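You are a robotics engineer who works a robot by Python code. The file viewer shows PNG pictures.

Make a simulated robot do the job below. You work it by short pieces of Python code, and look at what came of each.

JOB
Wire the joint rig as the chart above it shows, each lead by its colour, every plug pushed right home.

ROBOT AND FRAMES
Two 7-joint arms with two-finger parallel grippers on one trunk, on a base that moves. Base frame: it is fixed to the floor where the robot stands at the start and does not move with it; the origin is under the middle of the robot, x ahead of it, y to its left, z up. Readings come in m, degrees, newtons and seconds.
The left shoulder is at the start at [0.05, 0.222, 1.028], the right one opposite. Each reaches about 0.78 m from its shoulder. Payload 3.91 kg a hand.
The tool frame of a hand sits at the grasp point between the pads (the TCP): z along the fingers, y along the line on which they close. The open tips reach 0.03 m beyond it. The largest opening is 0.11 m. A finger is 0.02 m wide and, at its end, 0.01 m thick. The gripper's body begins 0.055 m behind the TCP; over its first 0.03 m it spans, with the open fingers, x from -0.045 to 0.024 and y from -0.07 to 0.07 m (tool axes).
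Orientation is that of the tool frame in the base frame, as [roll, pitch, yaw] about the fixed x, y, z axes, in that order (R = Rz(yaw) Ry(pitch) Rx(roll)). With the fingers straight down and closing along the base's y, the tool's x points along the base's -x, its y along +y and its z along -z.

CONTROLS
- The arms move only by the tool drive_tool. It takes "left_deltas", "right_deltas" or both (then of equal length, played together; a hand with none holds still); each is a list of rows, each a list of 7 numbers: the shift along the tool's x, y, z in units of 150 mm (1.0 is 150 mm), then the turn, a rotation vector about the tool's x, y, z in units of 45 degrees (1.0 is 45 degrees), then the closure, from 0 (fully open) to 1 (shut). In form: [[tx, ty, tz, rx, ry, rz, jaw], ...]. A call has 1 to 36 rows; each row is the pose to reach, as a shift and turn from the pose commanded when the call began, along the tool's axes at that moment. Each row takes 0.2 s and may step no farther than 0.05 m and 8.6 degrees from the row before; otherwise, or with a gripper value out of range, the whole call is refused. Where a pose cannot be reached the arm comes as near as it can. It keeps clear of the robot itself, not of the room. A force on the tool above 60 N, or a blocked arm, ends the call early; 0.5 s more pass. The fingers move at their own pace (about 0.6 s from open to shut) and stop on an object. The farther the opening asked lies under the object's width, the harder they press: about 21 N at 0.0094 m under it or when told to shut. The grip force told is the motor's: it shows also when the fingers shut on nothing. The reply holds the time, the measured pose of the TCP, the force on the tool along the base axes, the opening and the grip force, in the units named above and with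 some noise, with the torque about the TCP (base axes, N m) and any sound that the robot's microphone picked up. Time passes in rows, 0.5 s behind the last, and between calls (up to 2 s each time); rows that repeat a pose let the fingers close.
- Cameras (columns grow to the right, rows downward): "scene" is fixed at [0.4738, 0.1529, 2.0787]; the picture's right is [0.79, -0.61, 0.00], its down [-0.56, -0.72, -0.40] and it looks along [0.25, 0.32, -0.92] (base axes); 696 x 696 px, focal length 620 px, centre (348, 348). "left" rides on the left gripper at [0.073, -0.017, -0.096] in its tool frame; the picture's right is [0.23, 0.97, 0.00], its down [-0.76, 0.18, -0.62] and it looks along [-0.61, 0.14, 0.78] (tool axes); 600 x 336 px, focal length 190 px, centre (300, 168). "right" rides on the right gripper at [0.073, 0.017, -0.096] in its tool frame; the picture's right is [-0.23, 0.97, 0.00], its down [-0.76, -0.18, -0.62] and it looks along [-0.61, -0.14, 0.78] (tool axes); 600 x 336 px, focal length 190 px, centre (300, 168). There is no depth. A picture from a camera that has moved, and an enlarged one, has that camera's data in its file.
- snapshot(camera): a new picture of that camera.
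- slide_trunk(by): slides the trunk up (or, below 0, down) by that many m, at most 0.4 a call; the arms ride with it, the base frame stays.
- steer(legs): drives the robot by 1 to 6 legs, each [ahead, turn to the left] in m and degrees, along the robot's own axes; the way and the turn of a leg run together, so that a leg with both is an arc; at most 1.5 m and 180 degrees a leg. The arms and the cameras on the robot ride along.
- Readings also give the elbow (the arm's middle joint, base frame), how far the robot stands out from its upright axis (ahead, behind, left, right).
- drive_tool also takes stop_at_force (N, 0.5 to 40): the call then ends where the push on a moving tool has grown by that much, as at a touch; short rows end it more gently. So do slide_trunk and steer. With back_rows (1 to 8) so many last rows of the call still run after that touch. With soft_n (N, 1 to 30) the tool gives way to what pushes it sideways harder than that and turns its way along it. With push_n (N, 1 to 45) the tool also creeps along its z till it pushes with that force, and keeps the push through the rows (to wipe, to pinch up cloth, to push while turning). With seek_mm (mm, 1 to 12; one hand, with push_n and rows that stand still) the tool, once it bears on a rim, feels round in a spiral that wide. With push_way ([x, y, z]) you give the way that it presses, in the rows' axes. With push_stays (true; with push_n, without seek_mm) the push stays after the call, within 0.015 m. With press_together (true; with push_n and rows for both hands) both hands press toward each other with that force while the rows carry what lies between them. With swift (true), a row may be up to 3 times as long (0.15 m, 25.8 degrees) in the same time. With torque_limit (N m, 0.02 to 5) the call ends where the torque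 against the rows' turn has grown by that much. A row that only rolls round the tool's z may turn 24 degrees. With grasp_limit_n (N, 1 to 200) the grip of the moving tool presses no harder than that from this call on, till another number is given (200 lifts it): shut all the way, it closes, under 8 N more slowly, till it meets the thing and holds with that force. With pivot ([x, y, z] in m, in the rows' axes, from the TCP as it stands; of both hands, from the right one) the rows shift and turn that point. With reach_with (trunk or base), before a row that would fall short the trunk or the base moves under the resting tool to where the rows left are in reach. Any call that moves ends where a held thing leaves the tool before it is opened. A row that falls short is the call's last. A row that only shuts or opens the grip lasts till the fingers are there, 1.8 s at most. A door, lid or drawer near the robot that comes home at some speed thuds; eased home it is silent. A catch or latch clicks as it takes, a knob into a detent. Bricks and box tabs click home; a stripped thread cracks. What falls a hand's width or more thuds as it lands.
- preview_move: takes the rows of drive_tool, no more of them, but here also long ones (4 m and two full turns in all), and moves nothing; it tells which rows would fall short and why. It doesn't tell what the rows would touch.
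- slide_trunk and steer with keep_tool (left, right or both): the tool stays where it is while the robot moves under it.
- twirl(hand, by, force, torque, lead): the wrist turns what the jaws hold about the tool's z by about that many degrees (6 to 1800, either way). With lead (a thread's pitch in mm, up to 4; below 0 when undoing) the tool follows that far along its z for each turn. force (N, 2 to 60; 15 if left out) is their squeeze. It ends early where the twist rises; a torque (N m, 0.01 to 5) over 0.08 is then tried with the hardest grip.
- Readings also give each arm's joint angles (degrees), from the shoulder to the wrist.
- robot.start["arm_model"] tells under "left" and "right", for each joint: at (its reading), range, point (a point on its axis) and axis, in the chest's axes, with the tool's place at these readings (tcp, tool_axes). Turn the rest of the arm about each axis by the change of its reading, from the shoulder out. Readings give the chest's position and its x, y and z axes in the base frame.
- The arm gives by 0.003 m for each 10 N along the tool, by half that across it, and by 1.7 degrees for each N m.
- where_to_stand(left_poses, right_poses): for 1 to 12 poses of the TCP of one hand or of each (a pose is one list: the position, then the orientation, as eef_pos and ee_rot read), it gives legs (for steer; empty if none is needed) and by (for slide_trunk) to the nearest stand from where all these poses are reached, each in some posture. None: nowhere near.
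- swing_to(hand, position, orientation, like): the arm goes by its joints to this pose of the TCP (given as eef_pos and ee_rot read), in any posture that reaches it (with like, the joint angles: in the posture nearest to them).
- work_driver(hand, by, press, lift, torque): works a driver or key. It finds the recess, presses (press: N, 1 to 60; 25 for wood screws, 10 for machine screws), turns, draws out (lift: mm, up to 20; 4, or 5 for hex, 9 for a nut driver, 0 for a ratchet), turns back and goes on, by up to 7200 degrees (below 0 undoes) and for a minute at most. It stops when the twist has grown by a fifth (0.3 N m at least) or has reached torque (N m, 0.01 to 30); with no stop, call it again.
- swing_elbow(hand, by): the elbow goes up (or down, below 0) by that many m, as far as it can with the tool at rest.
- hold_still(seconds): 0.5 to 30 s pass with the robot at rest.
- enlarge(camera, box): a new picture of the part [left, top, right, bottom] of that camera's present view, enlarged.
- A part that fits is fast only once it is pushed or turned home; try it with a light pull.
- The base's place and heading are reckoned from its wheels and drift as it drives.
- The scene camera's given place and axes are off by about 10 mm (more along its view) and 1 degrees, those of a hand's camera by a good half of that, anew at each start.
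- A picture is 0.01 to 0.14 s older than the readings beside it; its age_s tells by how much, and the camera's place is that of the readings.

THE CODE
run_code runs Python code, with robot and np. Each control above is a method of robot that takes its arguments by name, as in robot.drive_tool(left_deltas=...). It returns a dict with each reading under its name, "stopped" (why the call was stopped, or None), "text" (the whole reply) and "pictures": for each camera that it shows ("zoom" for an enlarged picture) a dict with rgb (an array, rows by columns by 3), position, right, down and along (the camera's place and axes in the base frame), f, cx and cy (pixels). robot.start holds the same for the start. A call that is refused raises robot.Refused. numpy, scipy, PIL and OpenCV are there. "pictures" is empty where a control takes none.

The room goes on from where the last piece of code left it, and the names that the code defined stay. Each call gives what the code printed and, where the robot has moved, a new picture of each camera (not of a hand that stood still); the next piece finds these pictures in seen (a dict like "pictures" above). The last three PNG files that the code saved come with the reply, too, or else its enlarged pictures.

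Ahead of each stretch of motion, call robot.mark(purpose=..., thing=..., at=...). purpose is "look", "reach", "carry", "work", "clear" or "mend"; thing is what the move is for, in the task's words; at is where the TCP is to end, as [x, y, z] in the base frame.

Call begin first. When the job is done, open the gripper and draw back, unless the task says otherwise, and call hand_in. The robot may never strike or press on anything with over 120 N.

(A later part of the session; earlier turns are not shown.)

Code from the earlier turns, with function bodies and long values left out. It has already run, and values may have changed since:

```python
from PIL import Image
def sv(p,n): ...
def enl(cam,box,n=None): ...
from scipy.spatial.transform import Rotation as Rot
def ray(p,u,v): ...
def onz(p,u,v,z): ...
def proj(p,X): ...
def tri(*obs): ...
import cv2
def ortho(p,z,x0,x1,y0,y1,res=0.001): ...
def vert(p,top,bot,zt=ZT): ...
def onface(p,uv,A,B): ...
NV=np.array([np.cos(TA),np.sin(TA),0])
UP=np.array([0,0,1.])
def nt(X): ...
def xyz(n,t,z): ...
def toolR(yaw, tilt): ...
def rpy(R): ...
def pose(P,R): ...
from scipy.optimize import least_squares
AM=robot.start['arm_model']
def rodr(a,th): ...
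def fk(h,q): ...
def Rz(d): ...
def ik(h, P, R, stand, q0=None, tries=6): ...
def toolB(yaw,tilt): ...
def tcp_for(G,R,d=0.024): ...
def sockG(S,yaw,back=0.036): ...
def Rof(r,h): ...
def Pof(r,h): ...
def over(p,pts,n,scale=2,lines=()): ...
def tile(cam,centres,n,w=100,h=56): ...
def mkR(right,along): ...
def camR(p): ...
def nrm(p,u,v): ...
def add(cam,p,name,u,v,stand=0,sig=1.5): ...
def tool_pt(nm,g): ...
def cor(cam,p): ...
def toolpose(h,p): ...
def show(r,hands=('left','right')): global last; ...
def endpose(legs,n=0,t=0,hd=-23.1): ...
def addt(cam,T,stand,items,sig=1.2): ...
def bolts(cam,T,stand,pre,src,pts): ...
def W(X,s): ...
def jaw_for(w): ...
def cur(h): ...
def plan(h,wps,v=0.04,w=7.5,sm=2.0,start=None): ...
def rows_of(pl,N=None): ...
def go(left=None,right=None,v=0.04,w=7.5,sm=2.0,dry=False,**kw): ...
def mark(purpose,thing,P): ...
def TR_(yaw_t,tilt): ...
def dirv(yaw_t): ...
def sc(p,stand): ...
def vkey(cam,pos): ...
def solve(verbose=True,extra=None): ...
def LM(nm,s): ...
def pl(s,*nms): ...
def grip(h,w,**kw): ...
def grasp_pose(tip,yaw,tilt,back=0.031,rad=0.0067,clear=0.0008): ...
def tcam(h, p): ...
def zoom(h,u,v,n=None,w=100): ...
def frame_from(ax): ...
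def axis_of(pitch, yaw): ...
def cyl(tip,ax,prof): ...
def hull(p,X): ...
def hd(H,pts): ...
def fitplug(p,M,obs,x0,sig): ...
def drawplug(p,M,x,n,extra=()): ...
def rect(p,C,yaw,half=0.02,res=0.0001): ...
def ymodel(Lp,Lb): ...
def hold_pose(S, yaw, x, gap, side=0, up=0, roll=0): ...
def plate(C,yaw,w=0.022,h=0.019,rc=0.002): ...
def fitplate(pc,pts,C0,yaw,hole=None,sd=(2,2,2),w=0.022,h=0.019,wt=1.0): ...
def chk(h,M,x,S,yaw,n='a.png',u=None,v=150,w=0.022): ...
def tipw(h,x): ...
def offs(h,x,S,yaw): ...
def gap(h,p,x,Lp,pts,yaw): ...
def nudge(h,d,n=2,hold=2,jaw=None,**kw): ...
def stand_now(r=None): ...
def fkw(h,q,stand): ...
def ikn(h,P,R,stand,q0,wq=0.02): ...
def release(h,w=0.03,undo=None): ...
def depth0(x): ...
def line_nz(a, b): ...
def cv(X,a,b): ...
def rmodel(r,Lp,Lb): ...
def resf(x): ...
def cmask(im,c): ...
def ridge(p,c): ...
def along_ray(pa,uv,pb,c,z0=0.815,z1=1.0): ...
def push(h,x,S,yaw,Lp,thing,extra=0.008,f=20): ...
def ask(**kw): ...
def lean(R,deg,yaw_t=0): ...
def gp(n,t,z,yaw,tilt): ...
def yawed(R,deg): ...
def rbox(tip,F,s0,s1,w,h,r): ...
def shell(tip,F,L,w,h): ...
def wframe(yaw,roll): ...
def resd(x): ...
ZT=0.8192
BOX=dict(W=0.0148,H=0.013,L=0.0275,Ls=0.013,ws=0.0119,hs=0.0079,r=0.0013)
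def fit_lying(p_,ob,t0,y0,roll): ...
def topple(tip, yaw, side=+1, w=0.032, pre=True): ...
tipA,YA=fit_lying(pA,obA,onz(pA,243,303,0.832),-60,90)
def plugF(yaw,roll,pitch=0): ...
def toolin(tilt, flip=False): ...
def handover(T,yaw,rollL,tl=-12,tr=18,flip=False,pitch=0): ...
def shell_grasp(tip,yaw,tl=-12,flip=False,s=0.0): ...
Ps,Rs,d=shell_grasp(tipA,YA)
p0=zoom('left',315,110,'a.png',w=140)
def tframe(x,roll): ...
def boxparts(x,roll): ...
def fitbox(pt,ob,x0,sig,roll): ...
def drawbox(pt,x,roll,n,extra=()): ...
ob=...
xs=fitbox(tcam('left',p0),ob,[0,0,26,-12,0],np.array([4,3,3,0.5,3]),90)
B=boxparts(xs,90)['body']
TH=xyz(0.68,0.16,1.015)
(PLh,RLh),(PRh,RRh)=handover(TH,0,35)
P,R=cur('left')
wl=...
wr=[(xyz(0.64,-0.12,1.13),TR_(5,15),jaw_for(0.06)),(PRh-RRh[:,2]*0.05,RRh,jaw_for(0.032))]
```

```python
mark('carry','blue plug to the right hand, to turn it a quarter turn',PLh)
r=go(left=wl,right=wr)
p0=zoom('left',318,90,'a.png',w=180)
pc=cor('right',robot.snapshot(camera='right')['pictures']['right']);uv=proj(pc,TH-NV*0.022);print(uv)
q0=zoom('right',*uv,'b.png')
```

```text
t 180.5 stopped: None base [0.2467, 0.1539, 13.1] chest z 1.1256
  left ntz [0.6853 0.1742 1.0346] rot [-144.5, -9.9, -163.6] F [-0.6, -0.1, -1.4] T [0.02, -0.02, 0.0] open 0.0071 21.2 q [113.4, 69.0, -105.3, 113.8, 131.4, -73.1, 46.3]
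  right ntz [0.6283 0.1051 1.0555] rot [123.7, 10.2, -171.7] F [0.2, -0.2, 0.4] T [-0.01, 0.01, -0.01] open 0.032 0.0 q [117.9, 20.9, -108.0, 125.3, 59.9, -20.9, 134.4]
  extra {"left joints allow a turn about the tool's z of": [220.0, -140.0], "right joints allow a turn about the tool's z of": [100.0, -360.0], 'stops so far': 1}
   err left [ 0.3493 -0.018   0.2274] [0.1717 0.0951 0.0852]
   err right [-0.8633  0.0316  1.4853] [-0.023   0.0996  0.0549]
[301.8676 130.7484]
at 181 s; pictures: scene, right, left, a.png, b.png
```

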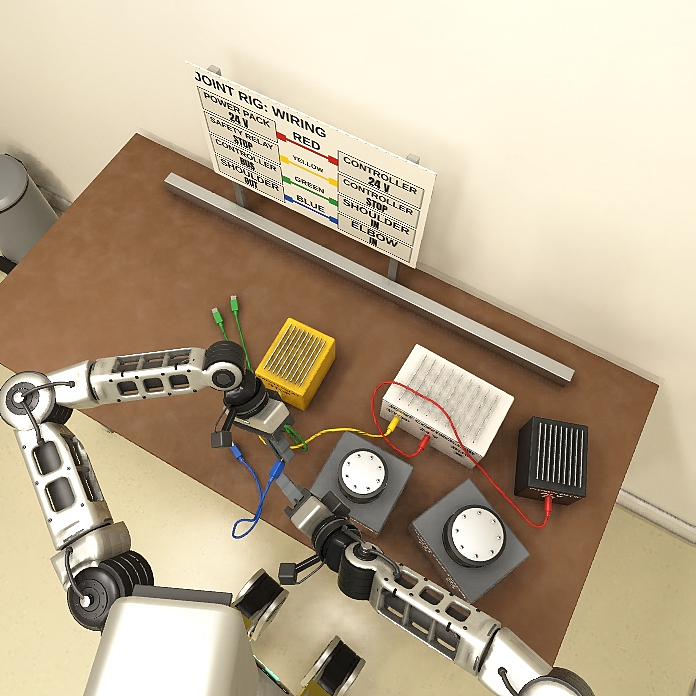

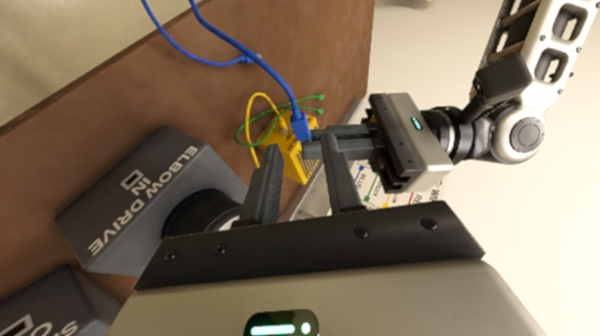

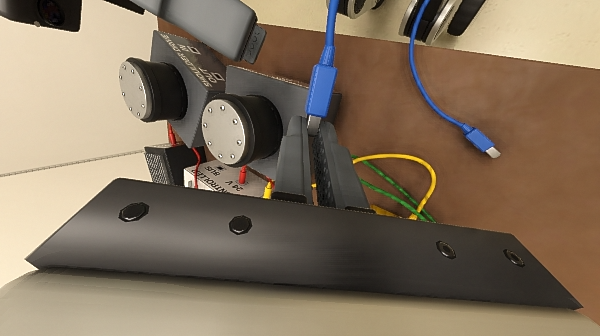

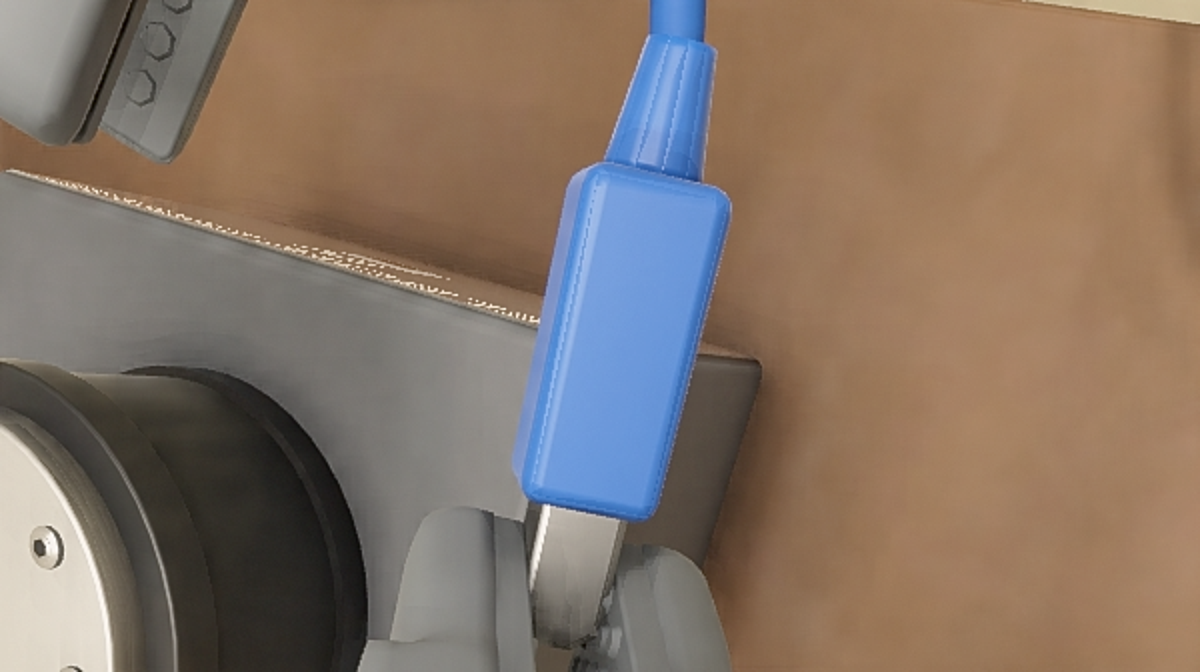

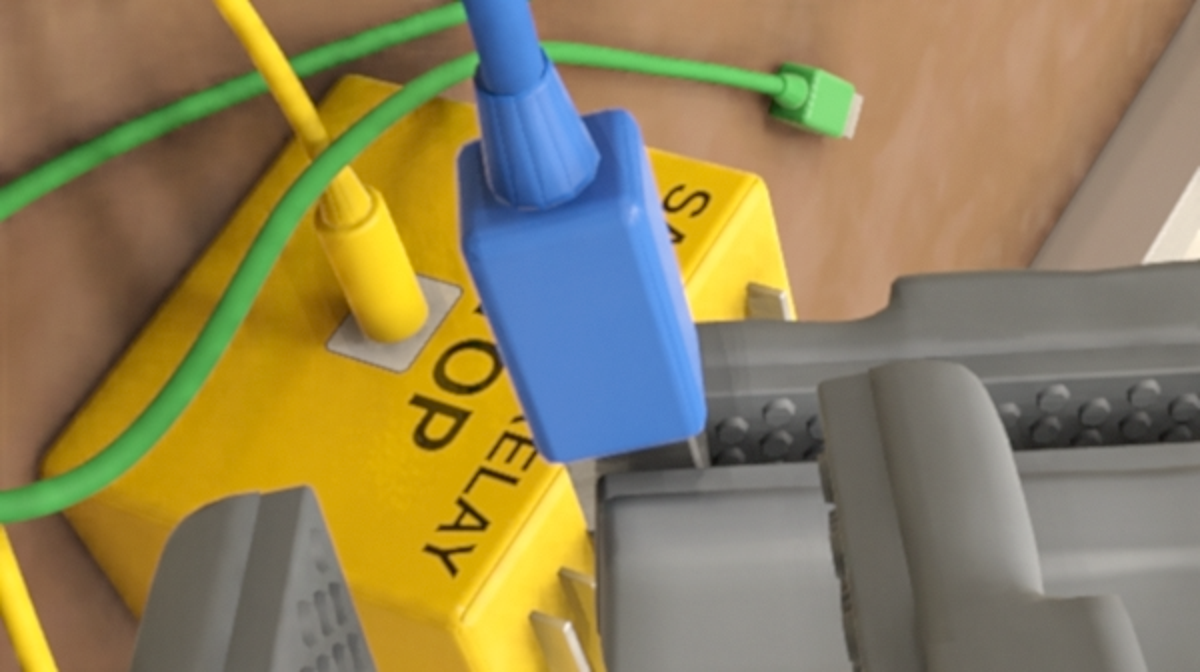

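```python
print(PLh,RLh,PRh,RRh,xs)
print(cur('left'),cur('right'))
```

```text
[0.562  0.4292 1.0354] [[-0.9465 -0.3214  0.0289]
 [-0.2741  0.7535 -0.5976]
 [ 0.1703 -0.5736 -0.8013]] [0.5361 0.3831 1.0275] [[-0.9741 -0.225  -0.0214]
 [-0.1403  0.5276  0.8378]
 [-0.1772  0.8192 -0.5455]] [  0.6831  -0.5751  25.5731 -12.5071   0.4395]
(array([0.5623, 0.4293, 1.0356]), array([[-0.946 , -0.3231,  0.0279],
       [-0.2754,  0.7552, -0.5948],
       [ 0.1711, -0.5704, -0.8034]])) (array([0.5366, 0.3408, 1.0563]), array([[-0.9743, -0.2242, -0.0229],
       [-0.1412,  0.5279,  0.8375],
       [-0.1757,  0.8191, -0.546 ]]))
at 181 s; pictures: none, as the robot has not moved
```

```python
PR,RR=cur('right');PL,RL=cur('left')
T,a=tipw('left',xs)
xt=RR.T@(T-PR)*1000;at=RR.T@a
x0=np.r_[xt,np.degrees(np.arctan2(at[2],-at[0])),np.degrees(np.arcsin(at[1]))];print(x0)
ob={'body':np.array([(458,160),(463,255),(505,362),(545,460),(695,437),(706,410),(640,125),(622,110)])/2}
pt=tcam('right',q0)
xr=fitbox(pt,ob,x0,np.array([2,2,2,2,2.]),0)
drawbox(pt,xr,0,'a.png')
go(right=[(PRh,RRh,None)],dry=True)
sv(robot.snapshot(camera='right')['pictures']['right'],'b.png')
sv(robot.snapshot(camera='scene')['pictures']['scene'],'c.png')
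```

```text
[-28.3906  -0.8342  82.5493  18.3983   0.5713]
fit [-28.0228  -0.6127  83.803   20.273    0.8209] sd [0.73 0.25 0.89 1.32 0.44] res [-0.  -0.7 -0.1  0.5  0.4  0.2 -0.7  0.7]
4 every row is in reach
at 181 s; pictures: scene, a.png, b.png, c.png
```

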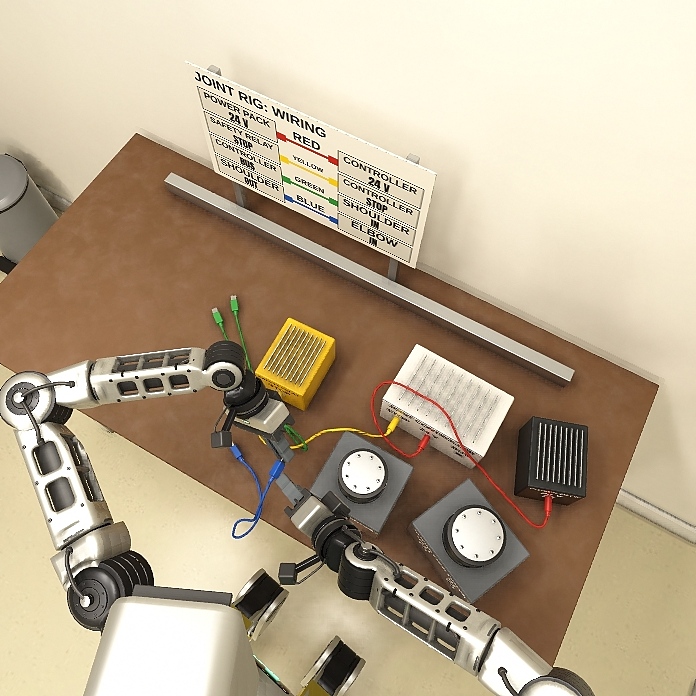

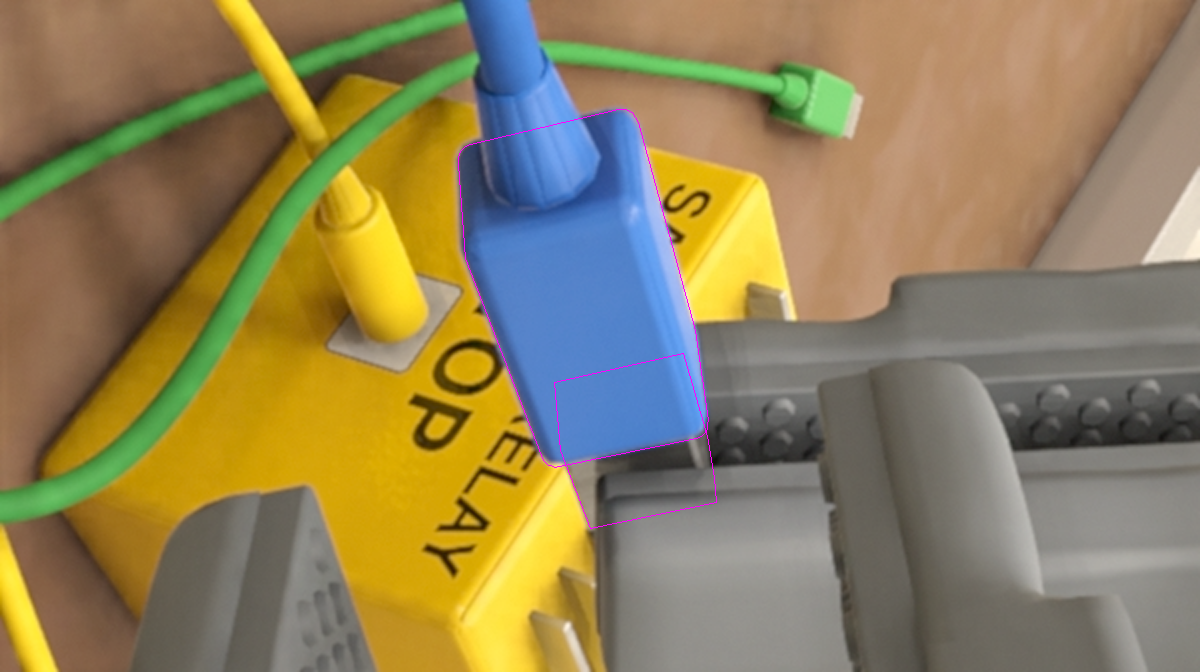

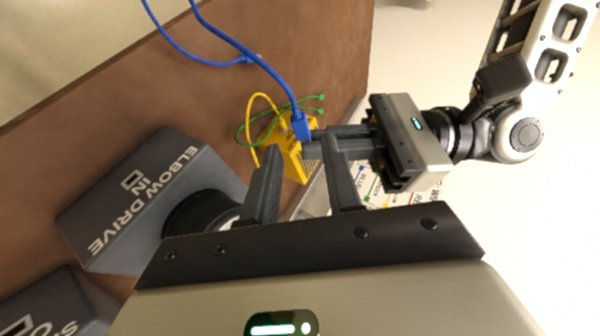

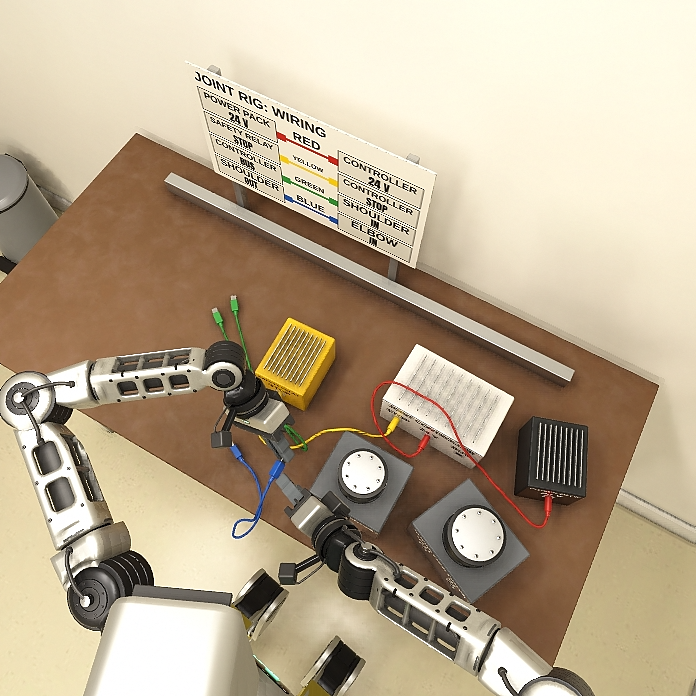

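```python
Pt=PRh+RRh[:,1]*(-0.0006)+RRh[:,2]*0.0008
mark('reach','blue lead plug',Pt)
r=go(right=[(Pt,RRh,None,0.02)],sm=1.5)
q1=zoom('right',305,150,'a.png',w=140)
p1=zoom('left',290,165,'b.png',w=140)
```

```text
t 182.7 stopped: None base [0.2467, 0.1539, 13.1] chest z 1.1253
  right ntz [0.6442 0.1438 1.0264] rot [123.7, 10.2, -171.7] F [0.1, -0.2, -1.1] T [-0.03, 0.02, -0.01] open 0.032 0.0 q [109.8, 12.8, -106.3, 117.7, 53.0, -24.1, 136.9]
  extra {"right joints allow a turn about the tool's z of": [100.0, -360.0], 'stops so far': 1}
   err right [-0.3035  0.6205  0.7583] [-0.0402  0.0248  0.1523]
at 183 s; pictures: scene, right, a.png, b.png
```

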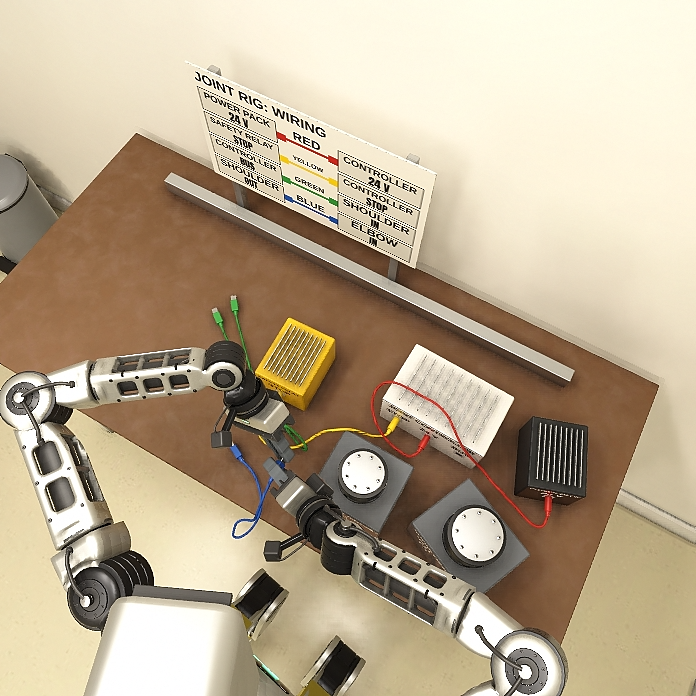

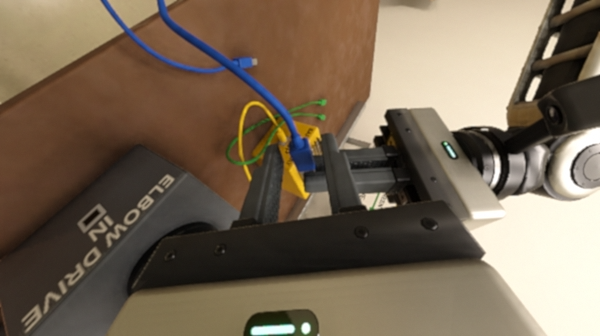

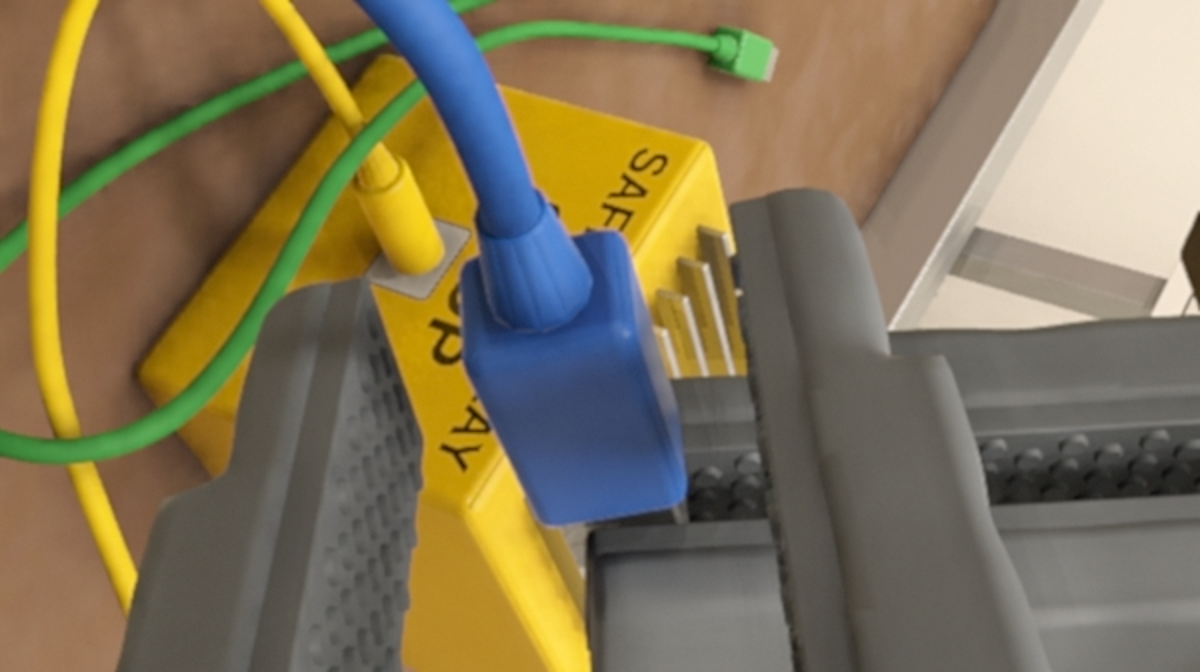

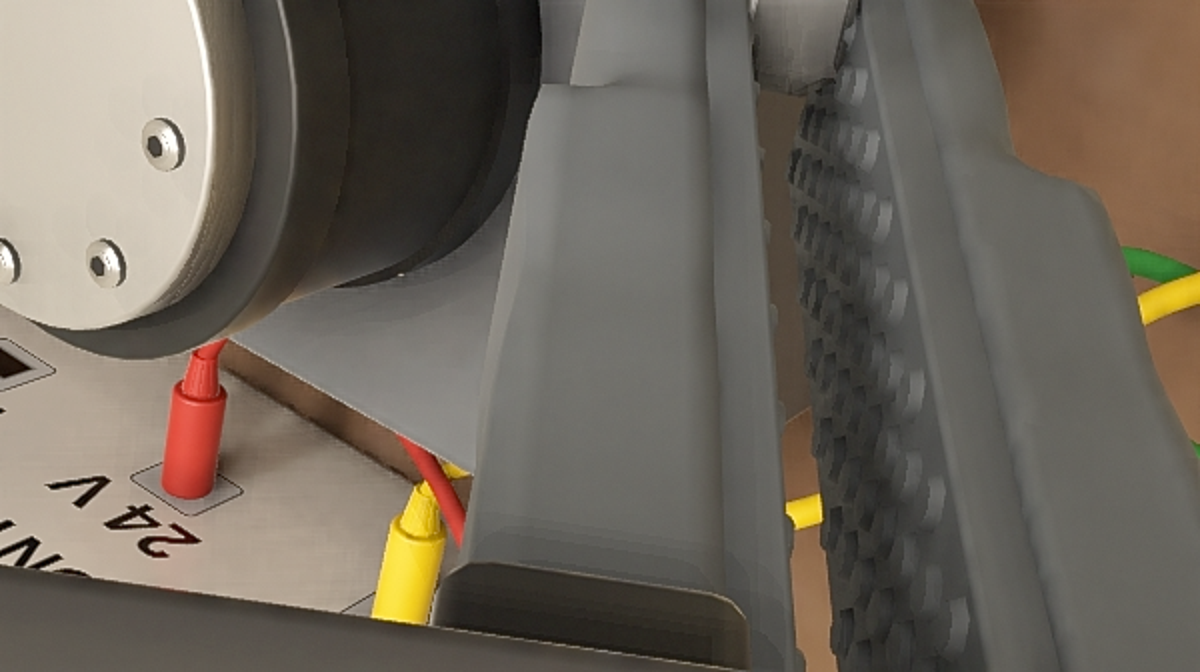

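```python
ob={'body':np.array([(463,270),(462,365),(500,445),(540,520),(560,526),(684,500),(686,480),(630,245),(615,231)])/2}
pt=tcam('right',q1)
x0=xr.copy();x0[2]-=50.8;x0[1]+=0.6
xr1=fitbox(pt,ob,x0,np.array([1.5,1.5,1.5,2,2.]),0)
drawbox(pt,xr1,0,'a.png');print(depth0(xr1))
```

```text
fit [-27.1514   1.0209  32.1992  20.5005   0.9521] sd [0.72 0.23 0.62 1.14 0.43] res [ 0.9 -1.9 -0.5  0.7 -0.   0.1  0.2 -1.4  0.1]
22.047492730226928
at 183 s; pictures: a.png
```

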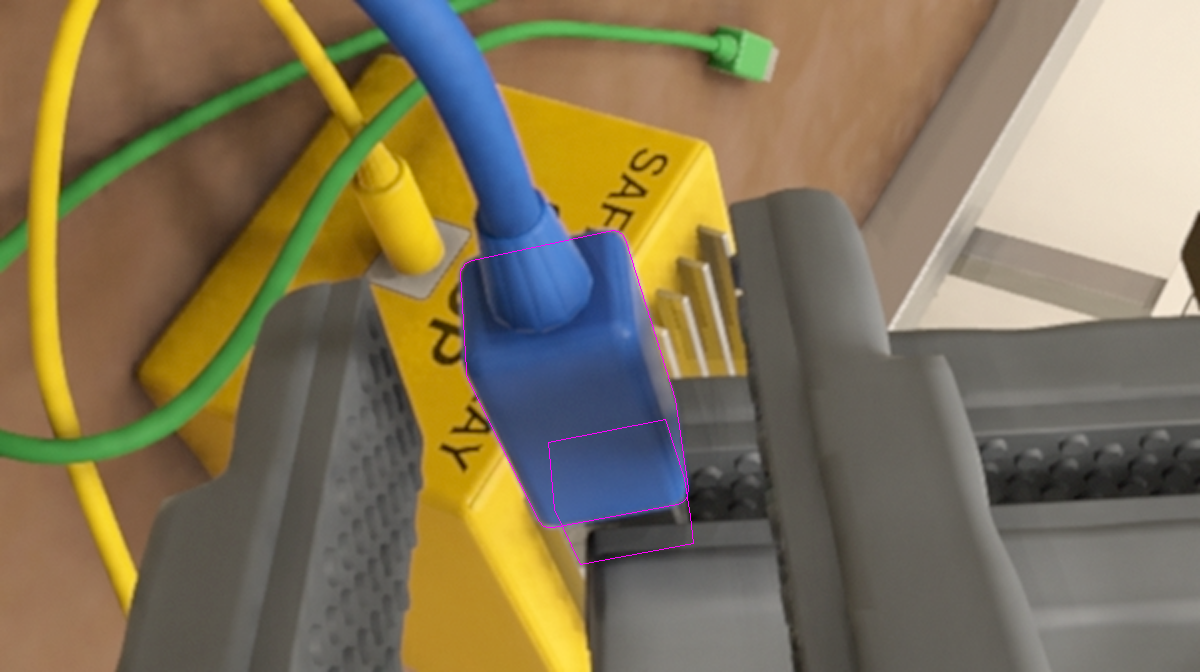

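```python
PR,RR=cur('right');mark('reach','blue lead plug',PR)
r=grip('right',0.0)
print('left F',r['left_wrist_force'])
assert 0.011<r['right_opening']<0.016
PL,RL=cur('left')
Pe=PL-RL[:,2]*0.075+NV*0.012
mark('clear','blue lead plug',Pe)
release('left',0.024)
r=go(left=[(PL-RL[:,2]*0.02+NV*0.006,RL,None,0.02),(Pe,RL,None)],sm=1.5)
q2=zoom('right',305,160,'a.png',w=100)
```

```text
t 183.4 stopped: None base [0.2467, 0.1539, 13.1] chest z 1.1253
  right ntz [0.6441 0.1441 1.0265] rot [123.7, 10.2, -171.7] F [-0.3, 0.6, 0.6] T [0.01, -0.02, 0.0] open 0.014 21.3 q [109.7, 12.8, -106.2, 117.7, 52.9, -24.1, 136.8]
  extra {'left_mean force': [-0.15, -0.02, -1.02], 'right_mean force': [-0.24, 0.26, 0.3], "right joints allow a turn about the tool's z of": [100.0, -360.0], 'stops so far': 1}
left F [0.3, -1.1, -0.6]
t 185.6 stopped: None base [0.2467, 0.1539, 13.1] chest z 1.1277
  left ntz [0.7118 0.2167 1.095 ] rot [-144.5, -9.9, -163.6] F [-0.2, -0.1, 0.6] T [0.04, -0.02, 0.03] open 0.024 0.1 q [118.6, 68.9, -102.3, 102.1, 136.4, -86.5, 42.4]
  extra {"left joints allow a turn about the tool's z of": [220.0, -140.0], 'stops so far': 1}
   err left [-0.3681  0.0234  0.0742] [0.0009 0.0821 0.0201]
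at 186 s; pictures: scene, right, left, a.png
```

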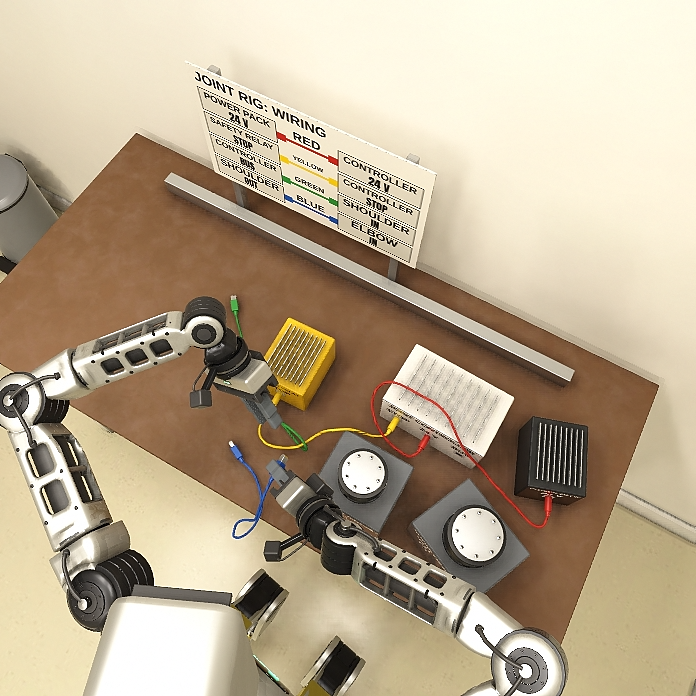

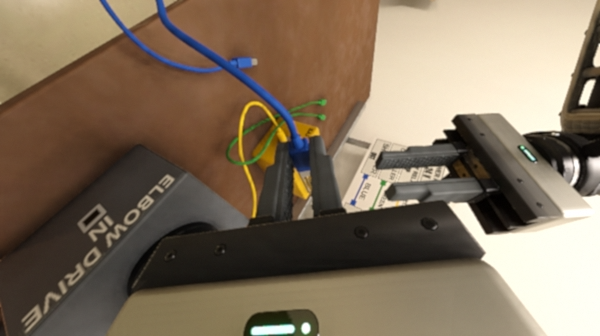

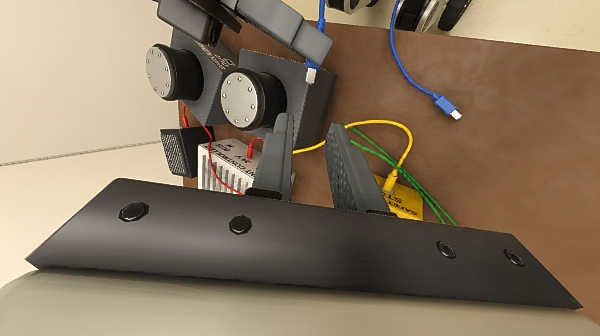

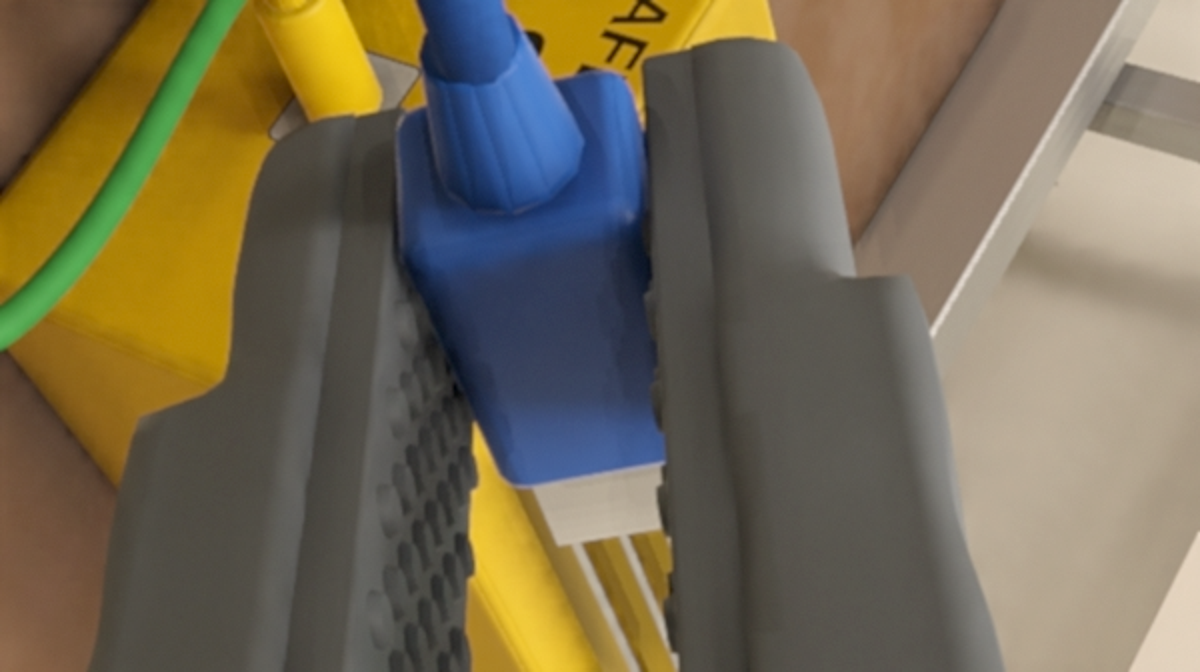

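```python
ob={'body':np.array([(398,130),(399,250),(450,365),(500,470),(520,487),(600,475),(660,463),(640,110),(620,74),(590,71)])/2,'shell':np.array([(535,492),(557,545),(610,538),(658,531)])/2}
ptq=tcam('right',q2)
x0=xr1.copy();x0[1]=0;x0[4]=0
xA=fitbox(ptq,ob,x0,np.array([2,0.5,2,3,0.7]),0);obA=ob
drawbox(ptq,xA,0,'a.png');print(depth0(xA))
p2=zoom('left',314,60,'b.png',w=100)
```

```text
fit [-27.7317  -0.0685  31.5961  18.2644   0.1918] sd [0.5  0.15 0.51 0.52 0.21] res [ 0.2 -1.9  0.1  1.1  1.   0.   0.7 -2.   1.2  0.4 -0.1 -0.6 -0.2 -0.8]
22.443830484455095
at 186 s; pictures: a.png, b.png
```

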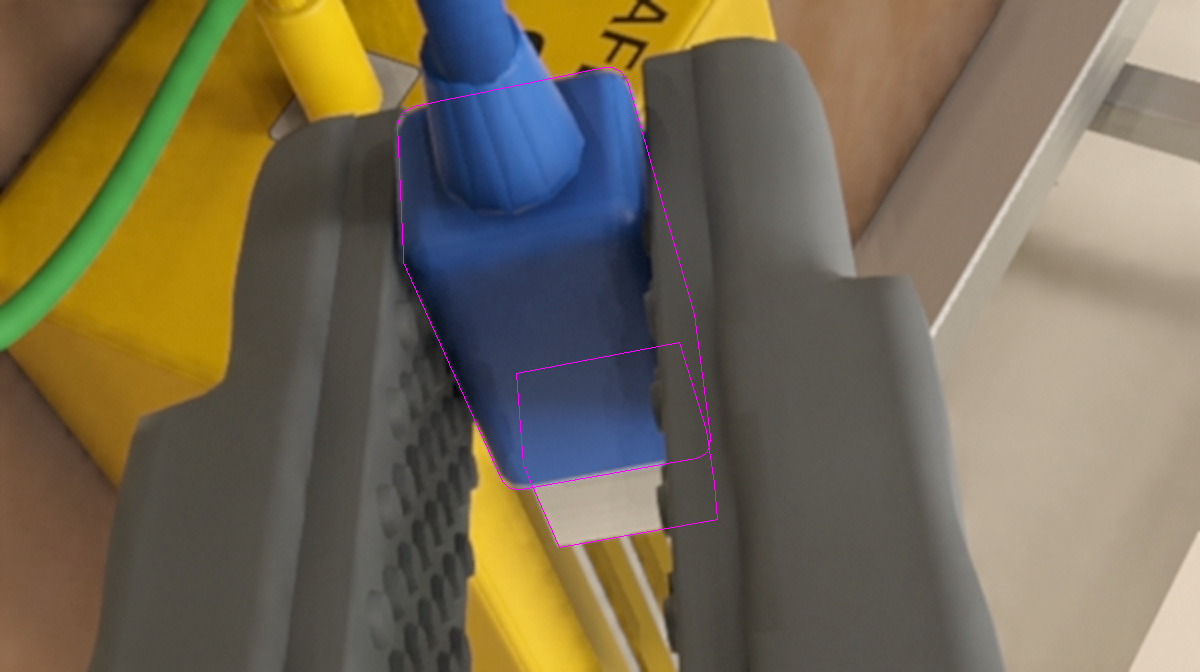

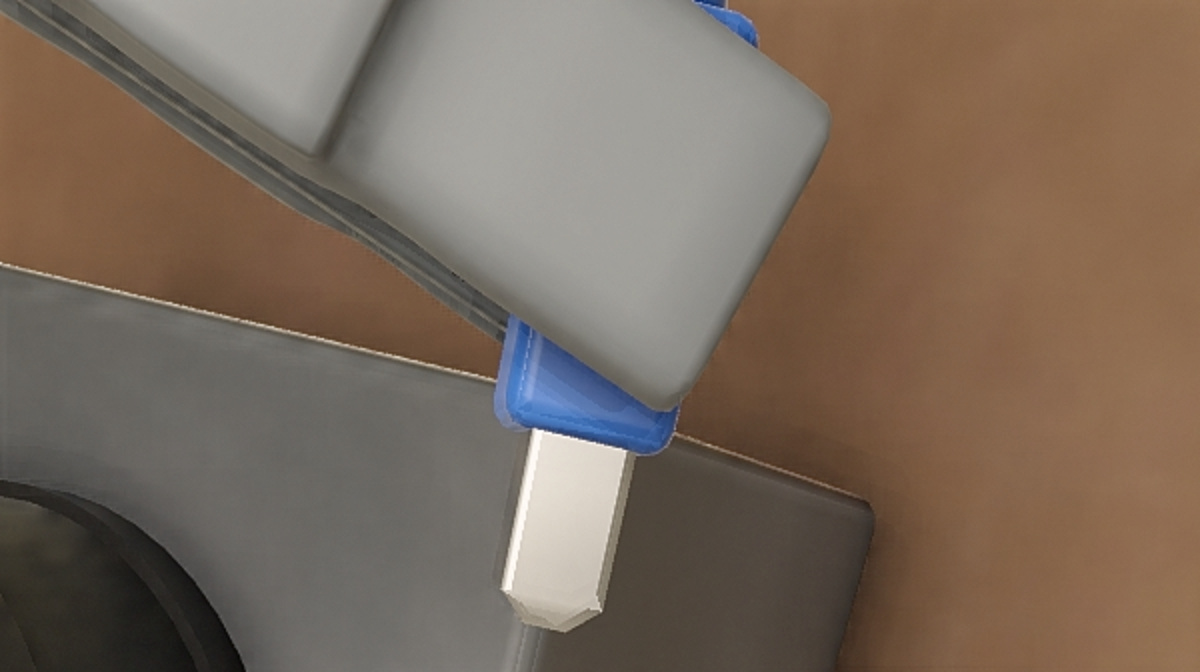

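```python
def incam(pc,P,R):
    q=dict(pc);q['position']=R.T@(np.asarray(pc['position'])-P)
    for k in('right','down','along'): q[k]=R.T@np.asarray(pc[k])
    return q
PR,RR=cur('right')
pl_=incam(cor('left',p2),PR,RR)
fing=[np.array([[sx*0.01,y,z] for sx,z in[(-1,0.0),(-1,0.03),(1,0.03),(1,0.0)]]) for y in(0.0074,0.017)]
drawbox(pl_,xA,0,'a.png',extra=fing)
S=LM('sh_out',3);print(nt(S),nt(LM('sh_in',3)))
d=nt(LM('sh_out',3))-nt(LM('sh_in',3));print(np.degrees(np.arctan2(d[1],d[0]))-90)
Ph,Rh=hold_pose(S,-25,xA,0.02);print(nt(Ph))
print(ikn('right',Ph,Rh,stand_now(),last['right_joint angles']))
print(AM['right']['range'])
```

```text
[ 0.6823 -0.1237  0.8694] [ 0.6485 -0.1961  0.8694]
-25.048182167054293
[ 0.6314 -0.0998  0.8907]
(array([ 120.0603,   14.6902, -131.6713,  125.1817,   78.6894,  -56.3258,  123.862 ]), np.float64(0.005676309146390433))
[[-66.0, 170.0], [-23.0, 147.0], [-147.0, 147.0], [2.0, 144.0], [-164.0, 164.0], [-115.0, 115.0], [-172.0, 172.0]]
at 186 s; pictures: a.png
```

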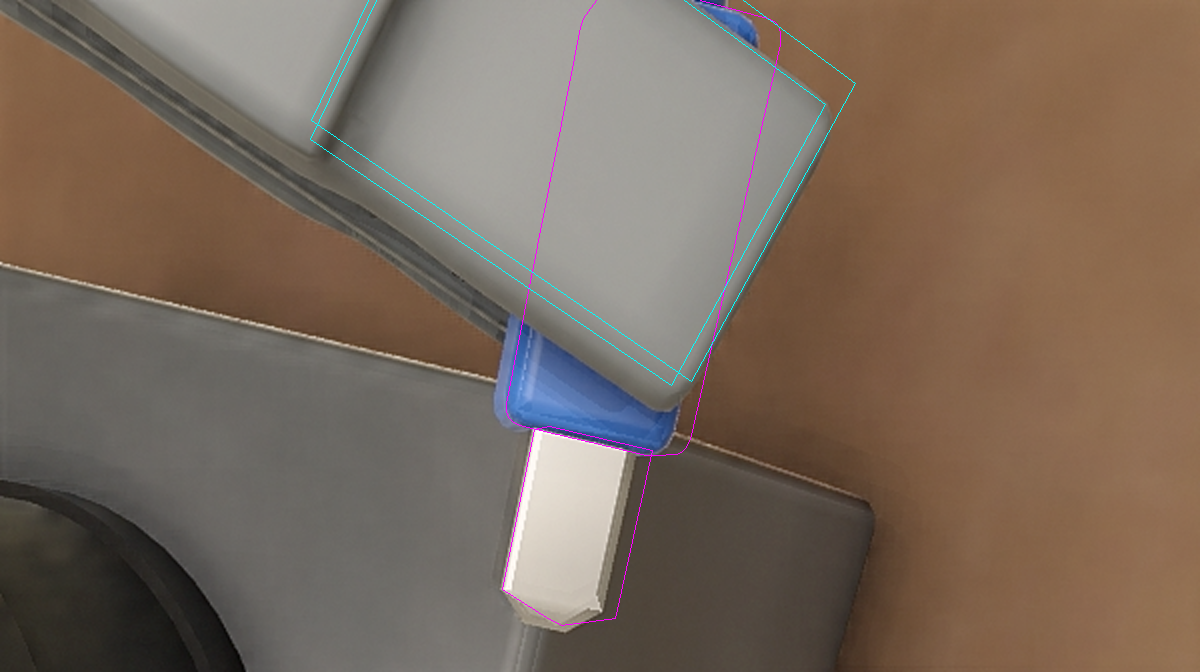

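```python
from scipy.spatial.transform import Slerp
def rmix(Ra,Rb,s): return Ra@Rot.from_rotvec(Rot.from_matrix(Ra.T@Rb).as_rotvec()*s).as_matrix()
S=LM('sh_out',3);ySH=-25.0
PR,RR=cur('right')
P1,R1=hold_pose(S,ySH,xA,0.035,up=0.004);P2,R2=hold_pose(S,ySH,xA,0.011)
w=[(xyz(0.60,0.02,0.985),rmix(RR,R1,0.6),None),(P1,R1,None),(P2,R2,None,0.015)]
go(right=w,dry=True)
mark('carry','blue lead plug to shoulder OUT',P2)
r=go(right=w)
q3=zoom('right',312,170,'a.png',w=100)
```

```text
13 every row is in reach
t 188.7 stopped: None base [0.2467, 0.1539, 13.1] chest z 1.1245
  right ntz [ 0.6403 -0.1024  0.8893] rot [-179.9, 18.2, 177.9] F [0.4, 0.2, 0.0] T [-0.04, 0.0, -0.03] open 0.0141 20.8 q [118.7, 16.5, -130.3, 124.2, 78.8, -58.1, 121.6]
  extra {"right joints allow a turn about the tool's z of": [50.0, -290.0], 'stops so far': 1}
   err right [ 0.0556 -0.1104 -1.3588] [0.0743 0.1246 0.0426]
at 189 s; pictures: scene, right, a.png
```

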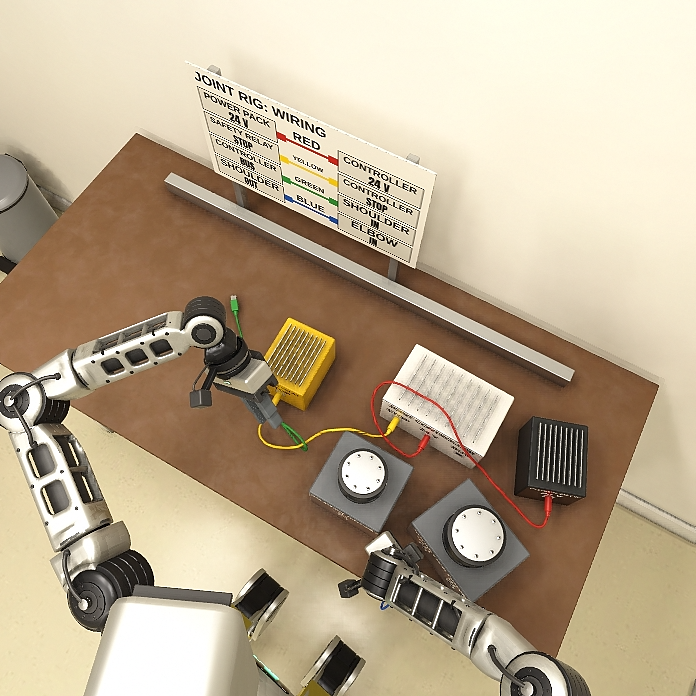

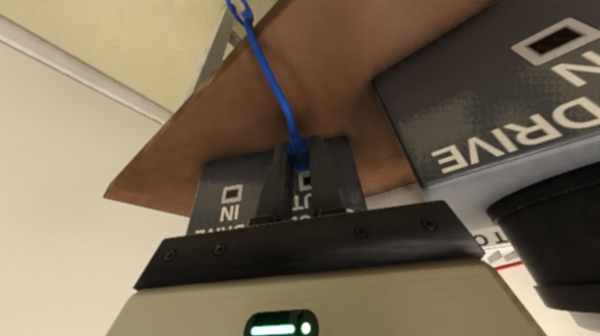

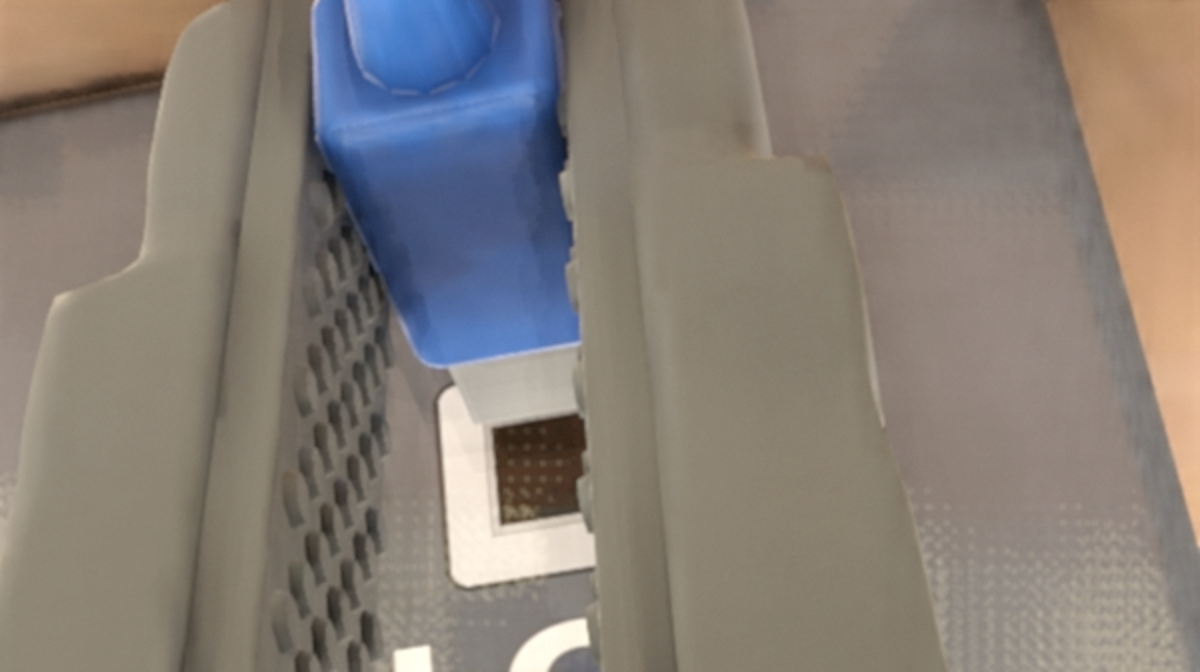

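```python
print(r['text'][-700:])
e1=enl('scene',[300,520,460,680],'b.png')
e2=zoom('right',240,40,'c.png',w=140)
e3=robot.snapshot(camera='left')['pictures']['left'];Image.fromarray(e3['rgb'].astype(np.uint8)).resize((1200,672),Image.BICUBIC).save('d.png')
```

```text
1.9, 136.5, -86.7, 42.5]
left_elbow: [0.2954, 0.6734, 1.1827]
right_eef_pos: [0.6291, 0.157, 0.8893]
right_ee_rot: [-179.9, 18.2, 177.9]
right_wrist_force: [0.4, 0.2, 0.0]
right_ft_torque: [-0.04, 0.0, -0.03]
right_opening: 0.0141
right_grip_force: 20.8
right_joint angles: [118.7, 16.5, -130.3, 124.2, 78.8, -58.1, 121.6]
right_elbow: [0.6204, -0.0585, 1.2545]
right joints allow a turn about the tool's z of: [50.0, -290.0]
trunk travel left (down, up): [-0.368, 0.115]
robot x, y, heading: [0.2467, 0.1539, 13.1]
stands out: [0.458, 0.293, 0.557, 0.359]
chest position: [0.2498, 0.1549, 1.1245]
chest axes: [[0.9739, 0.2269, -0.0001], [-0.2269, 0.9739, 0.0], [0.0001, 0.0001, 1.0]]
stops so far: 1
at 192 s; pictures: b.png, c.png, d.png
```

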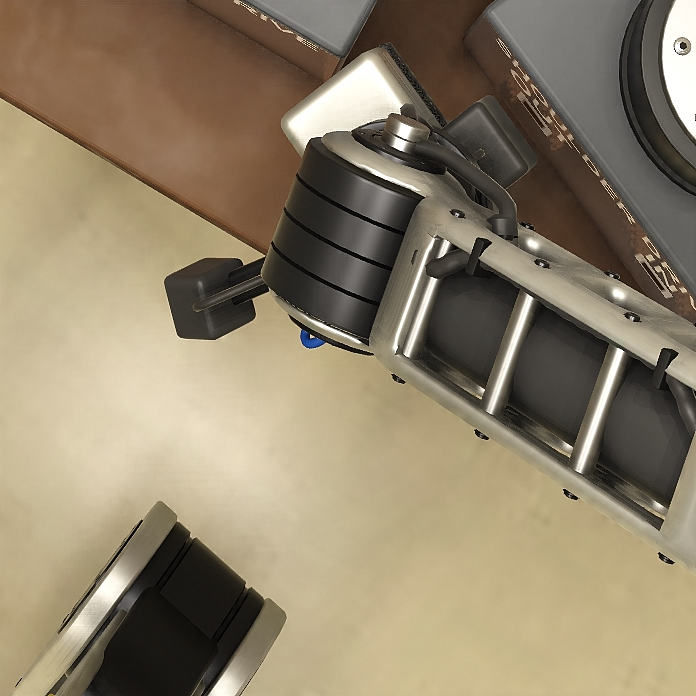

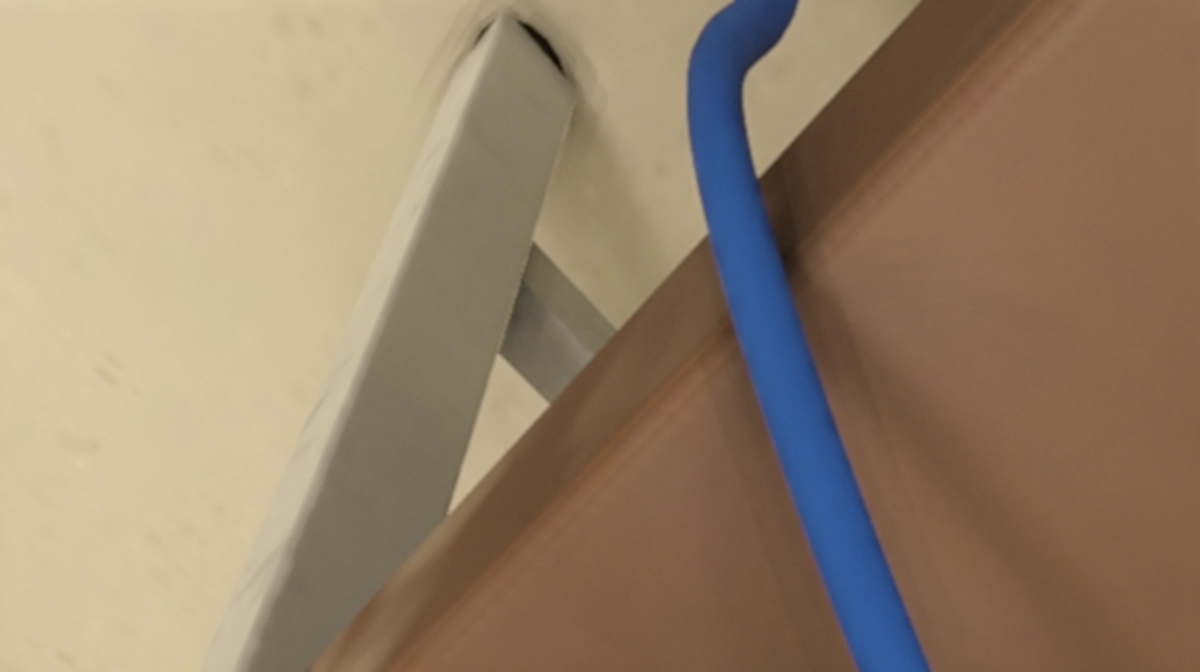

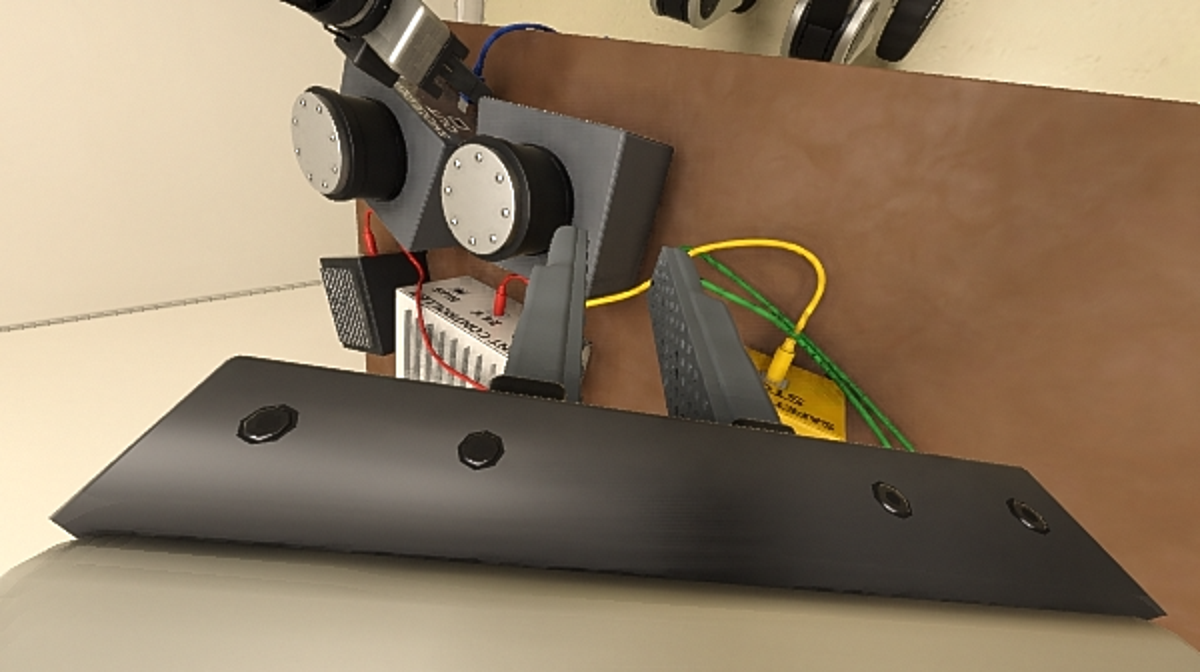

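```python
q3=zoom('right',308,172,'b.png',w=70)
pts_=q3
```

```text
at 194 s; pictures: b.png
```

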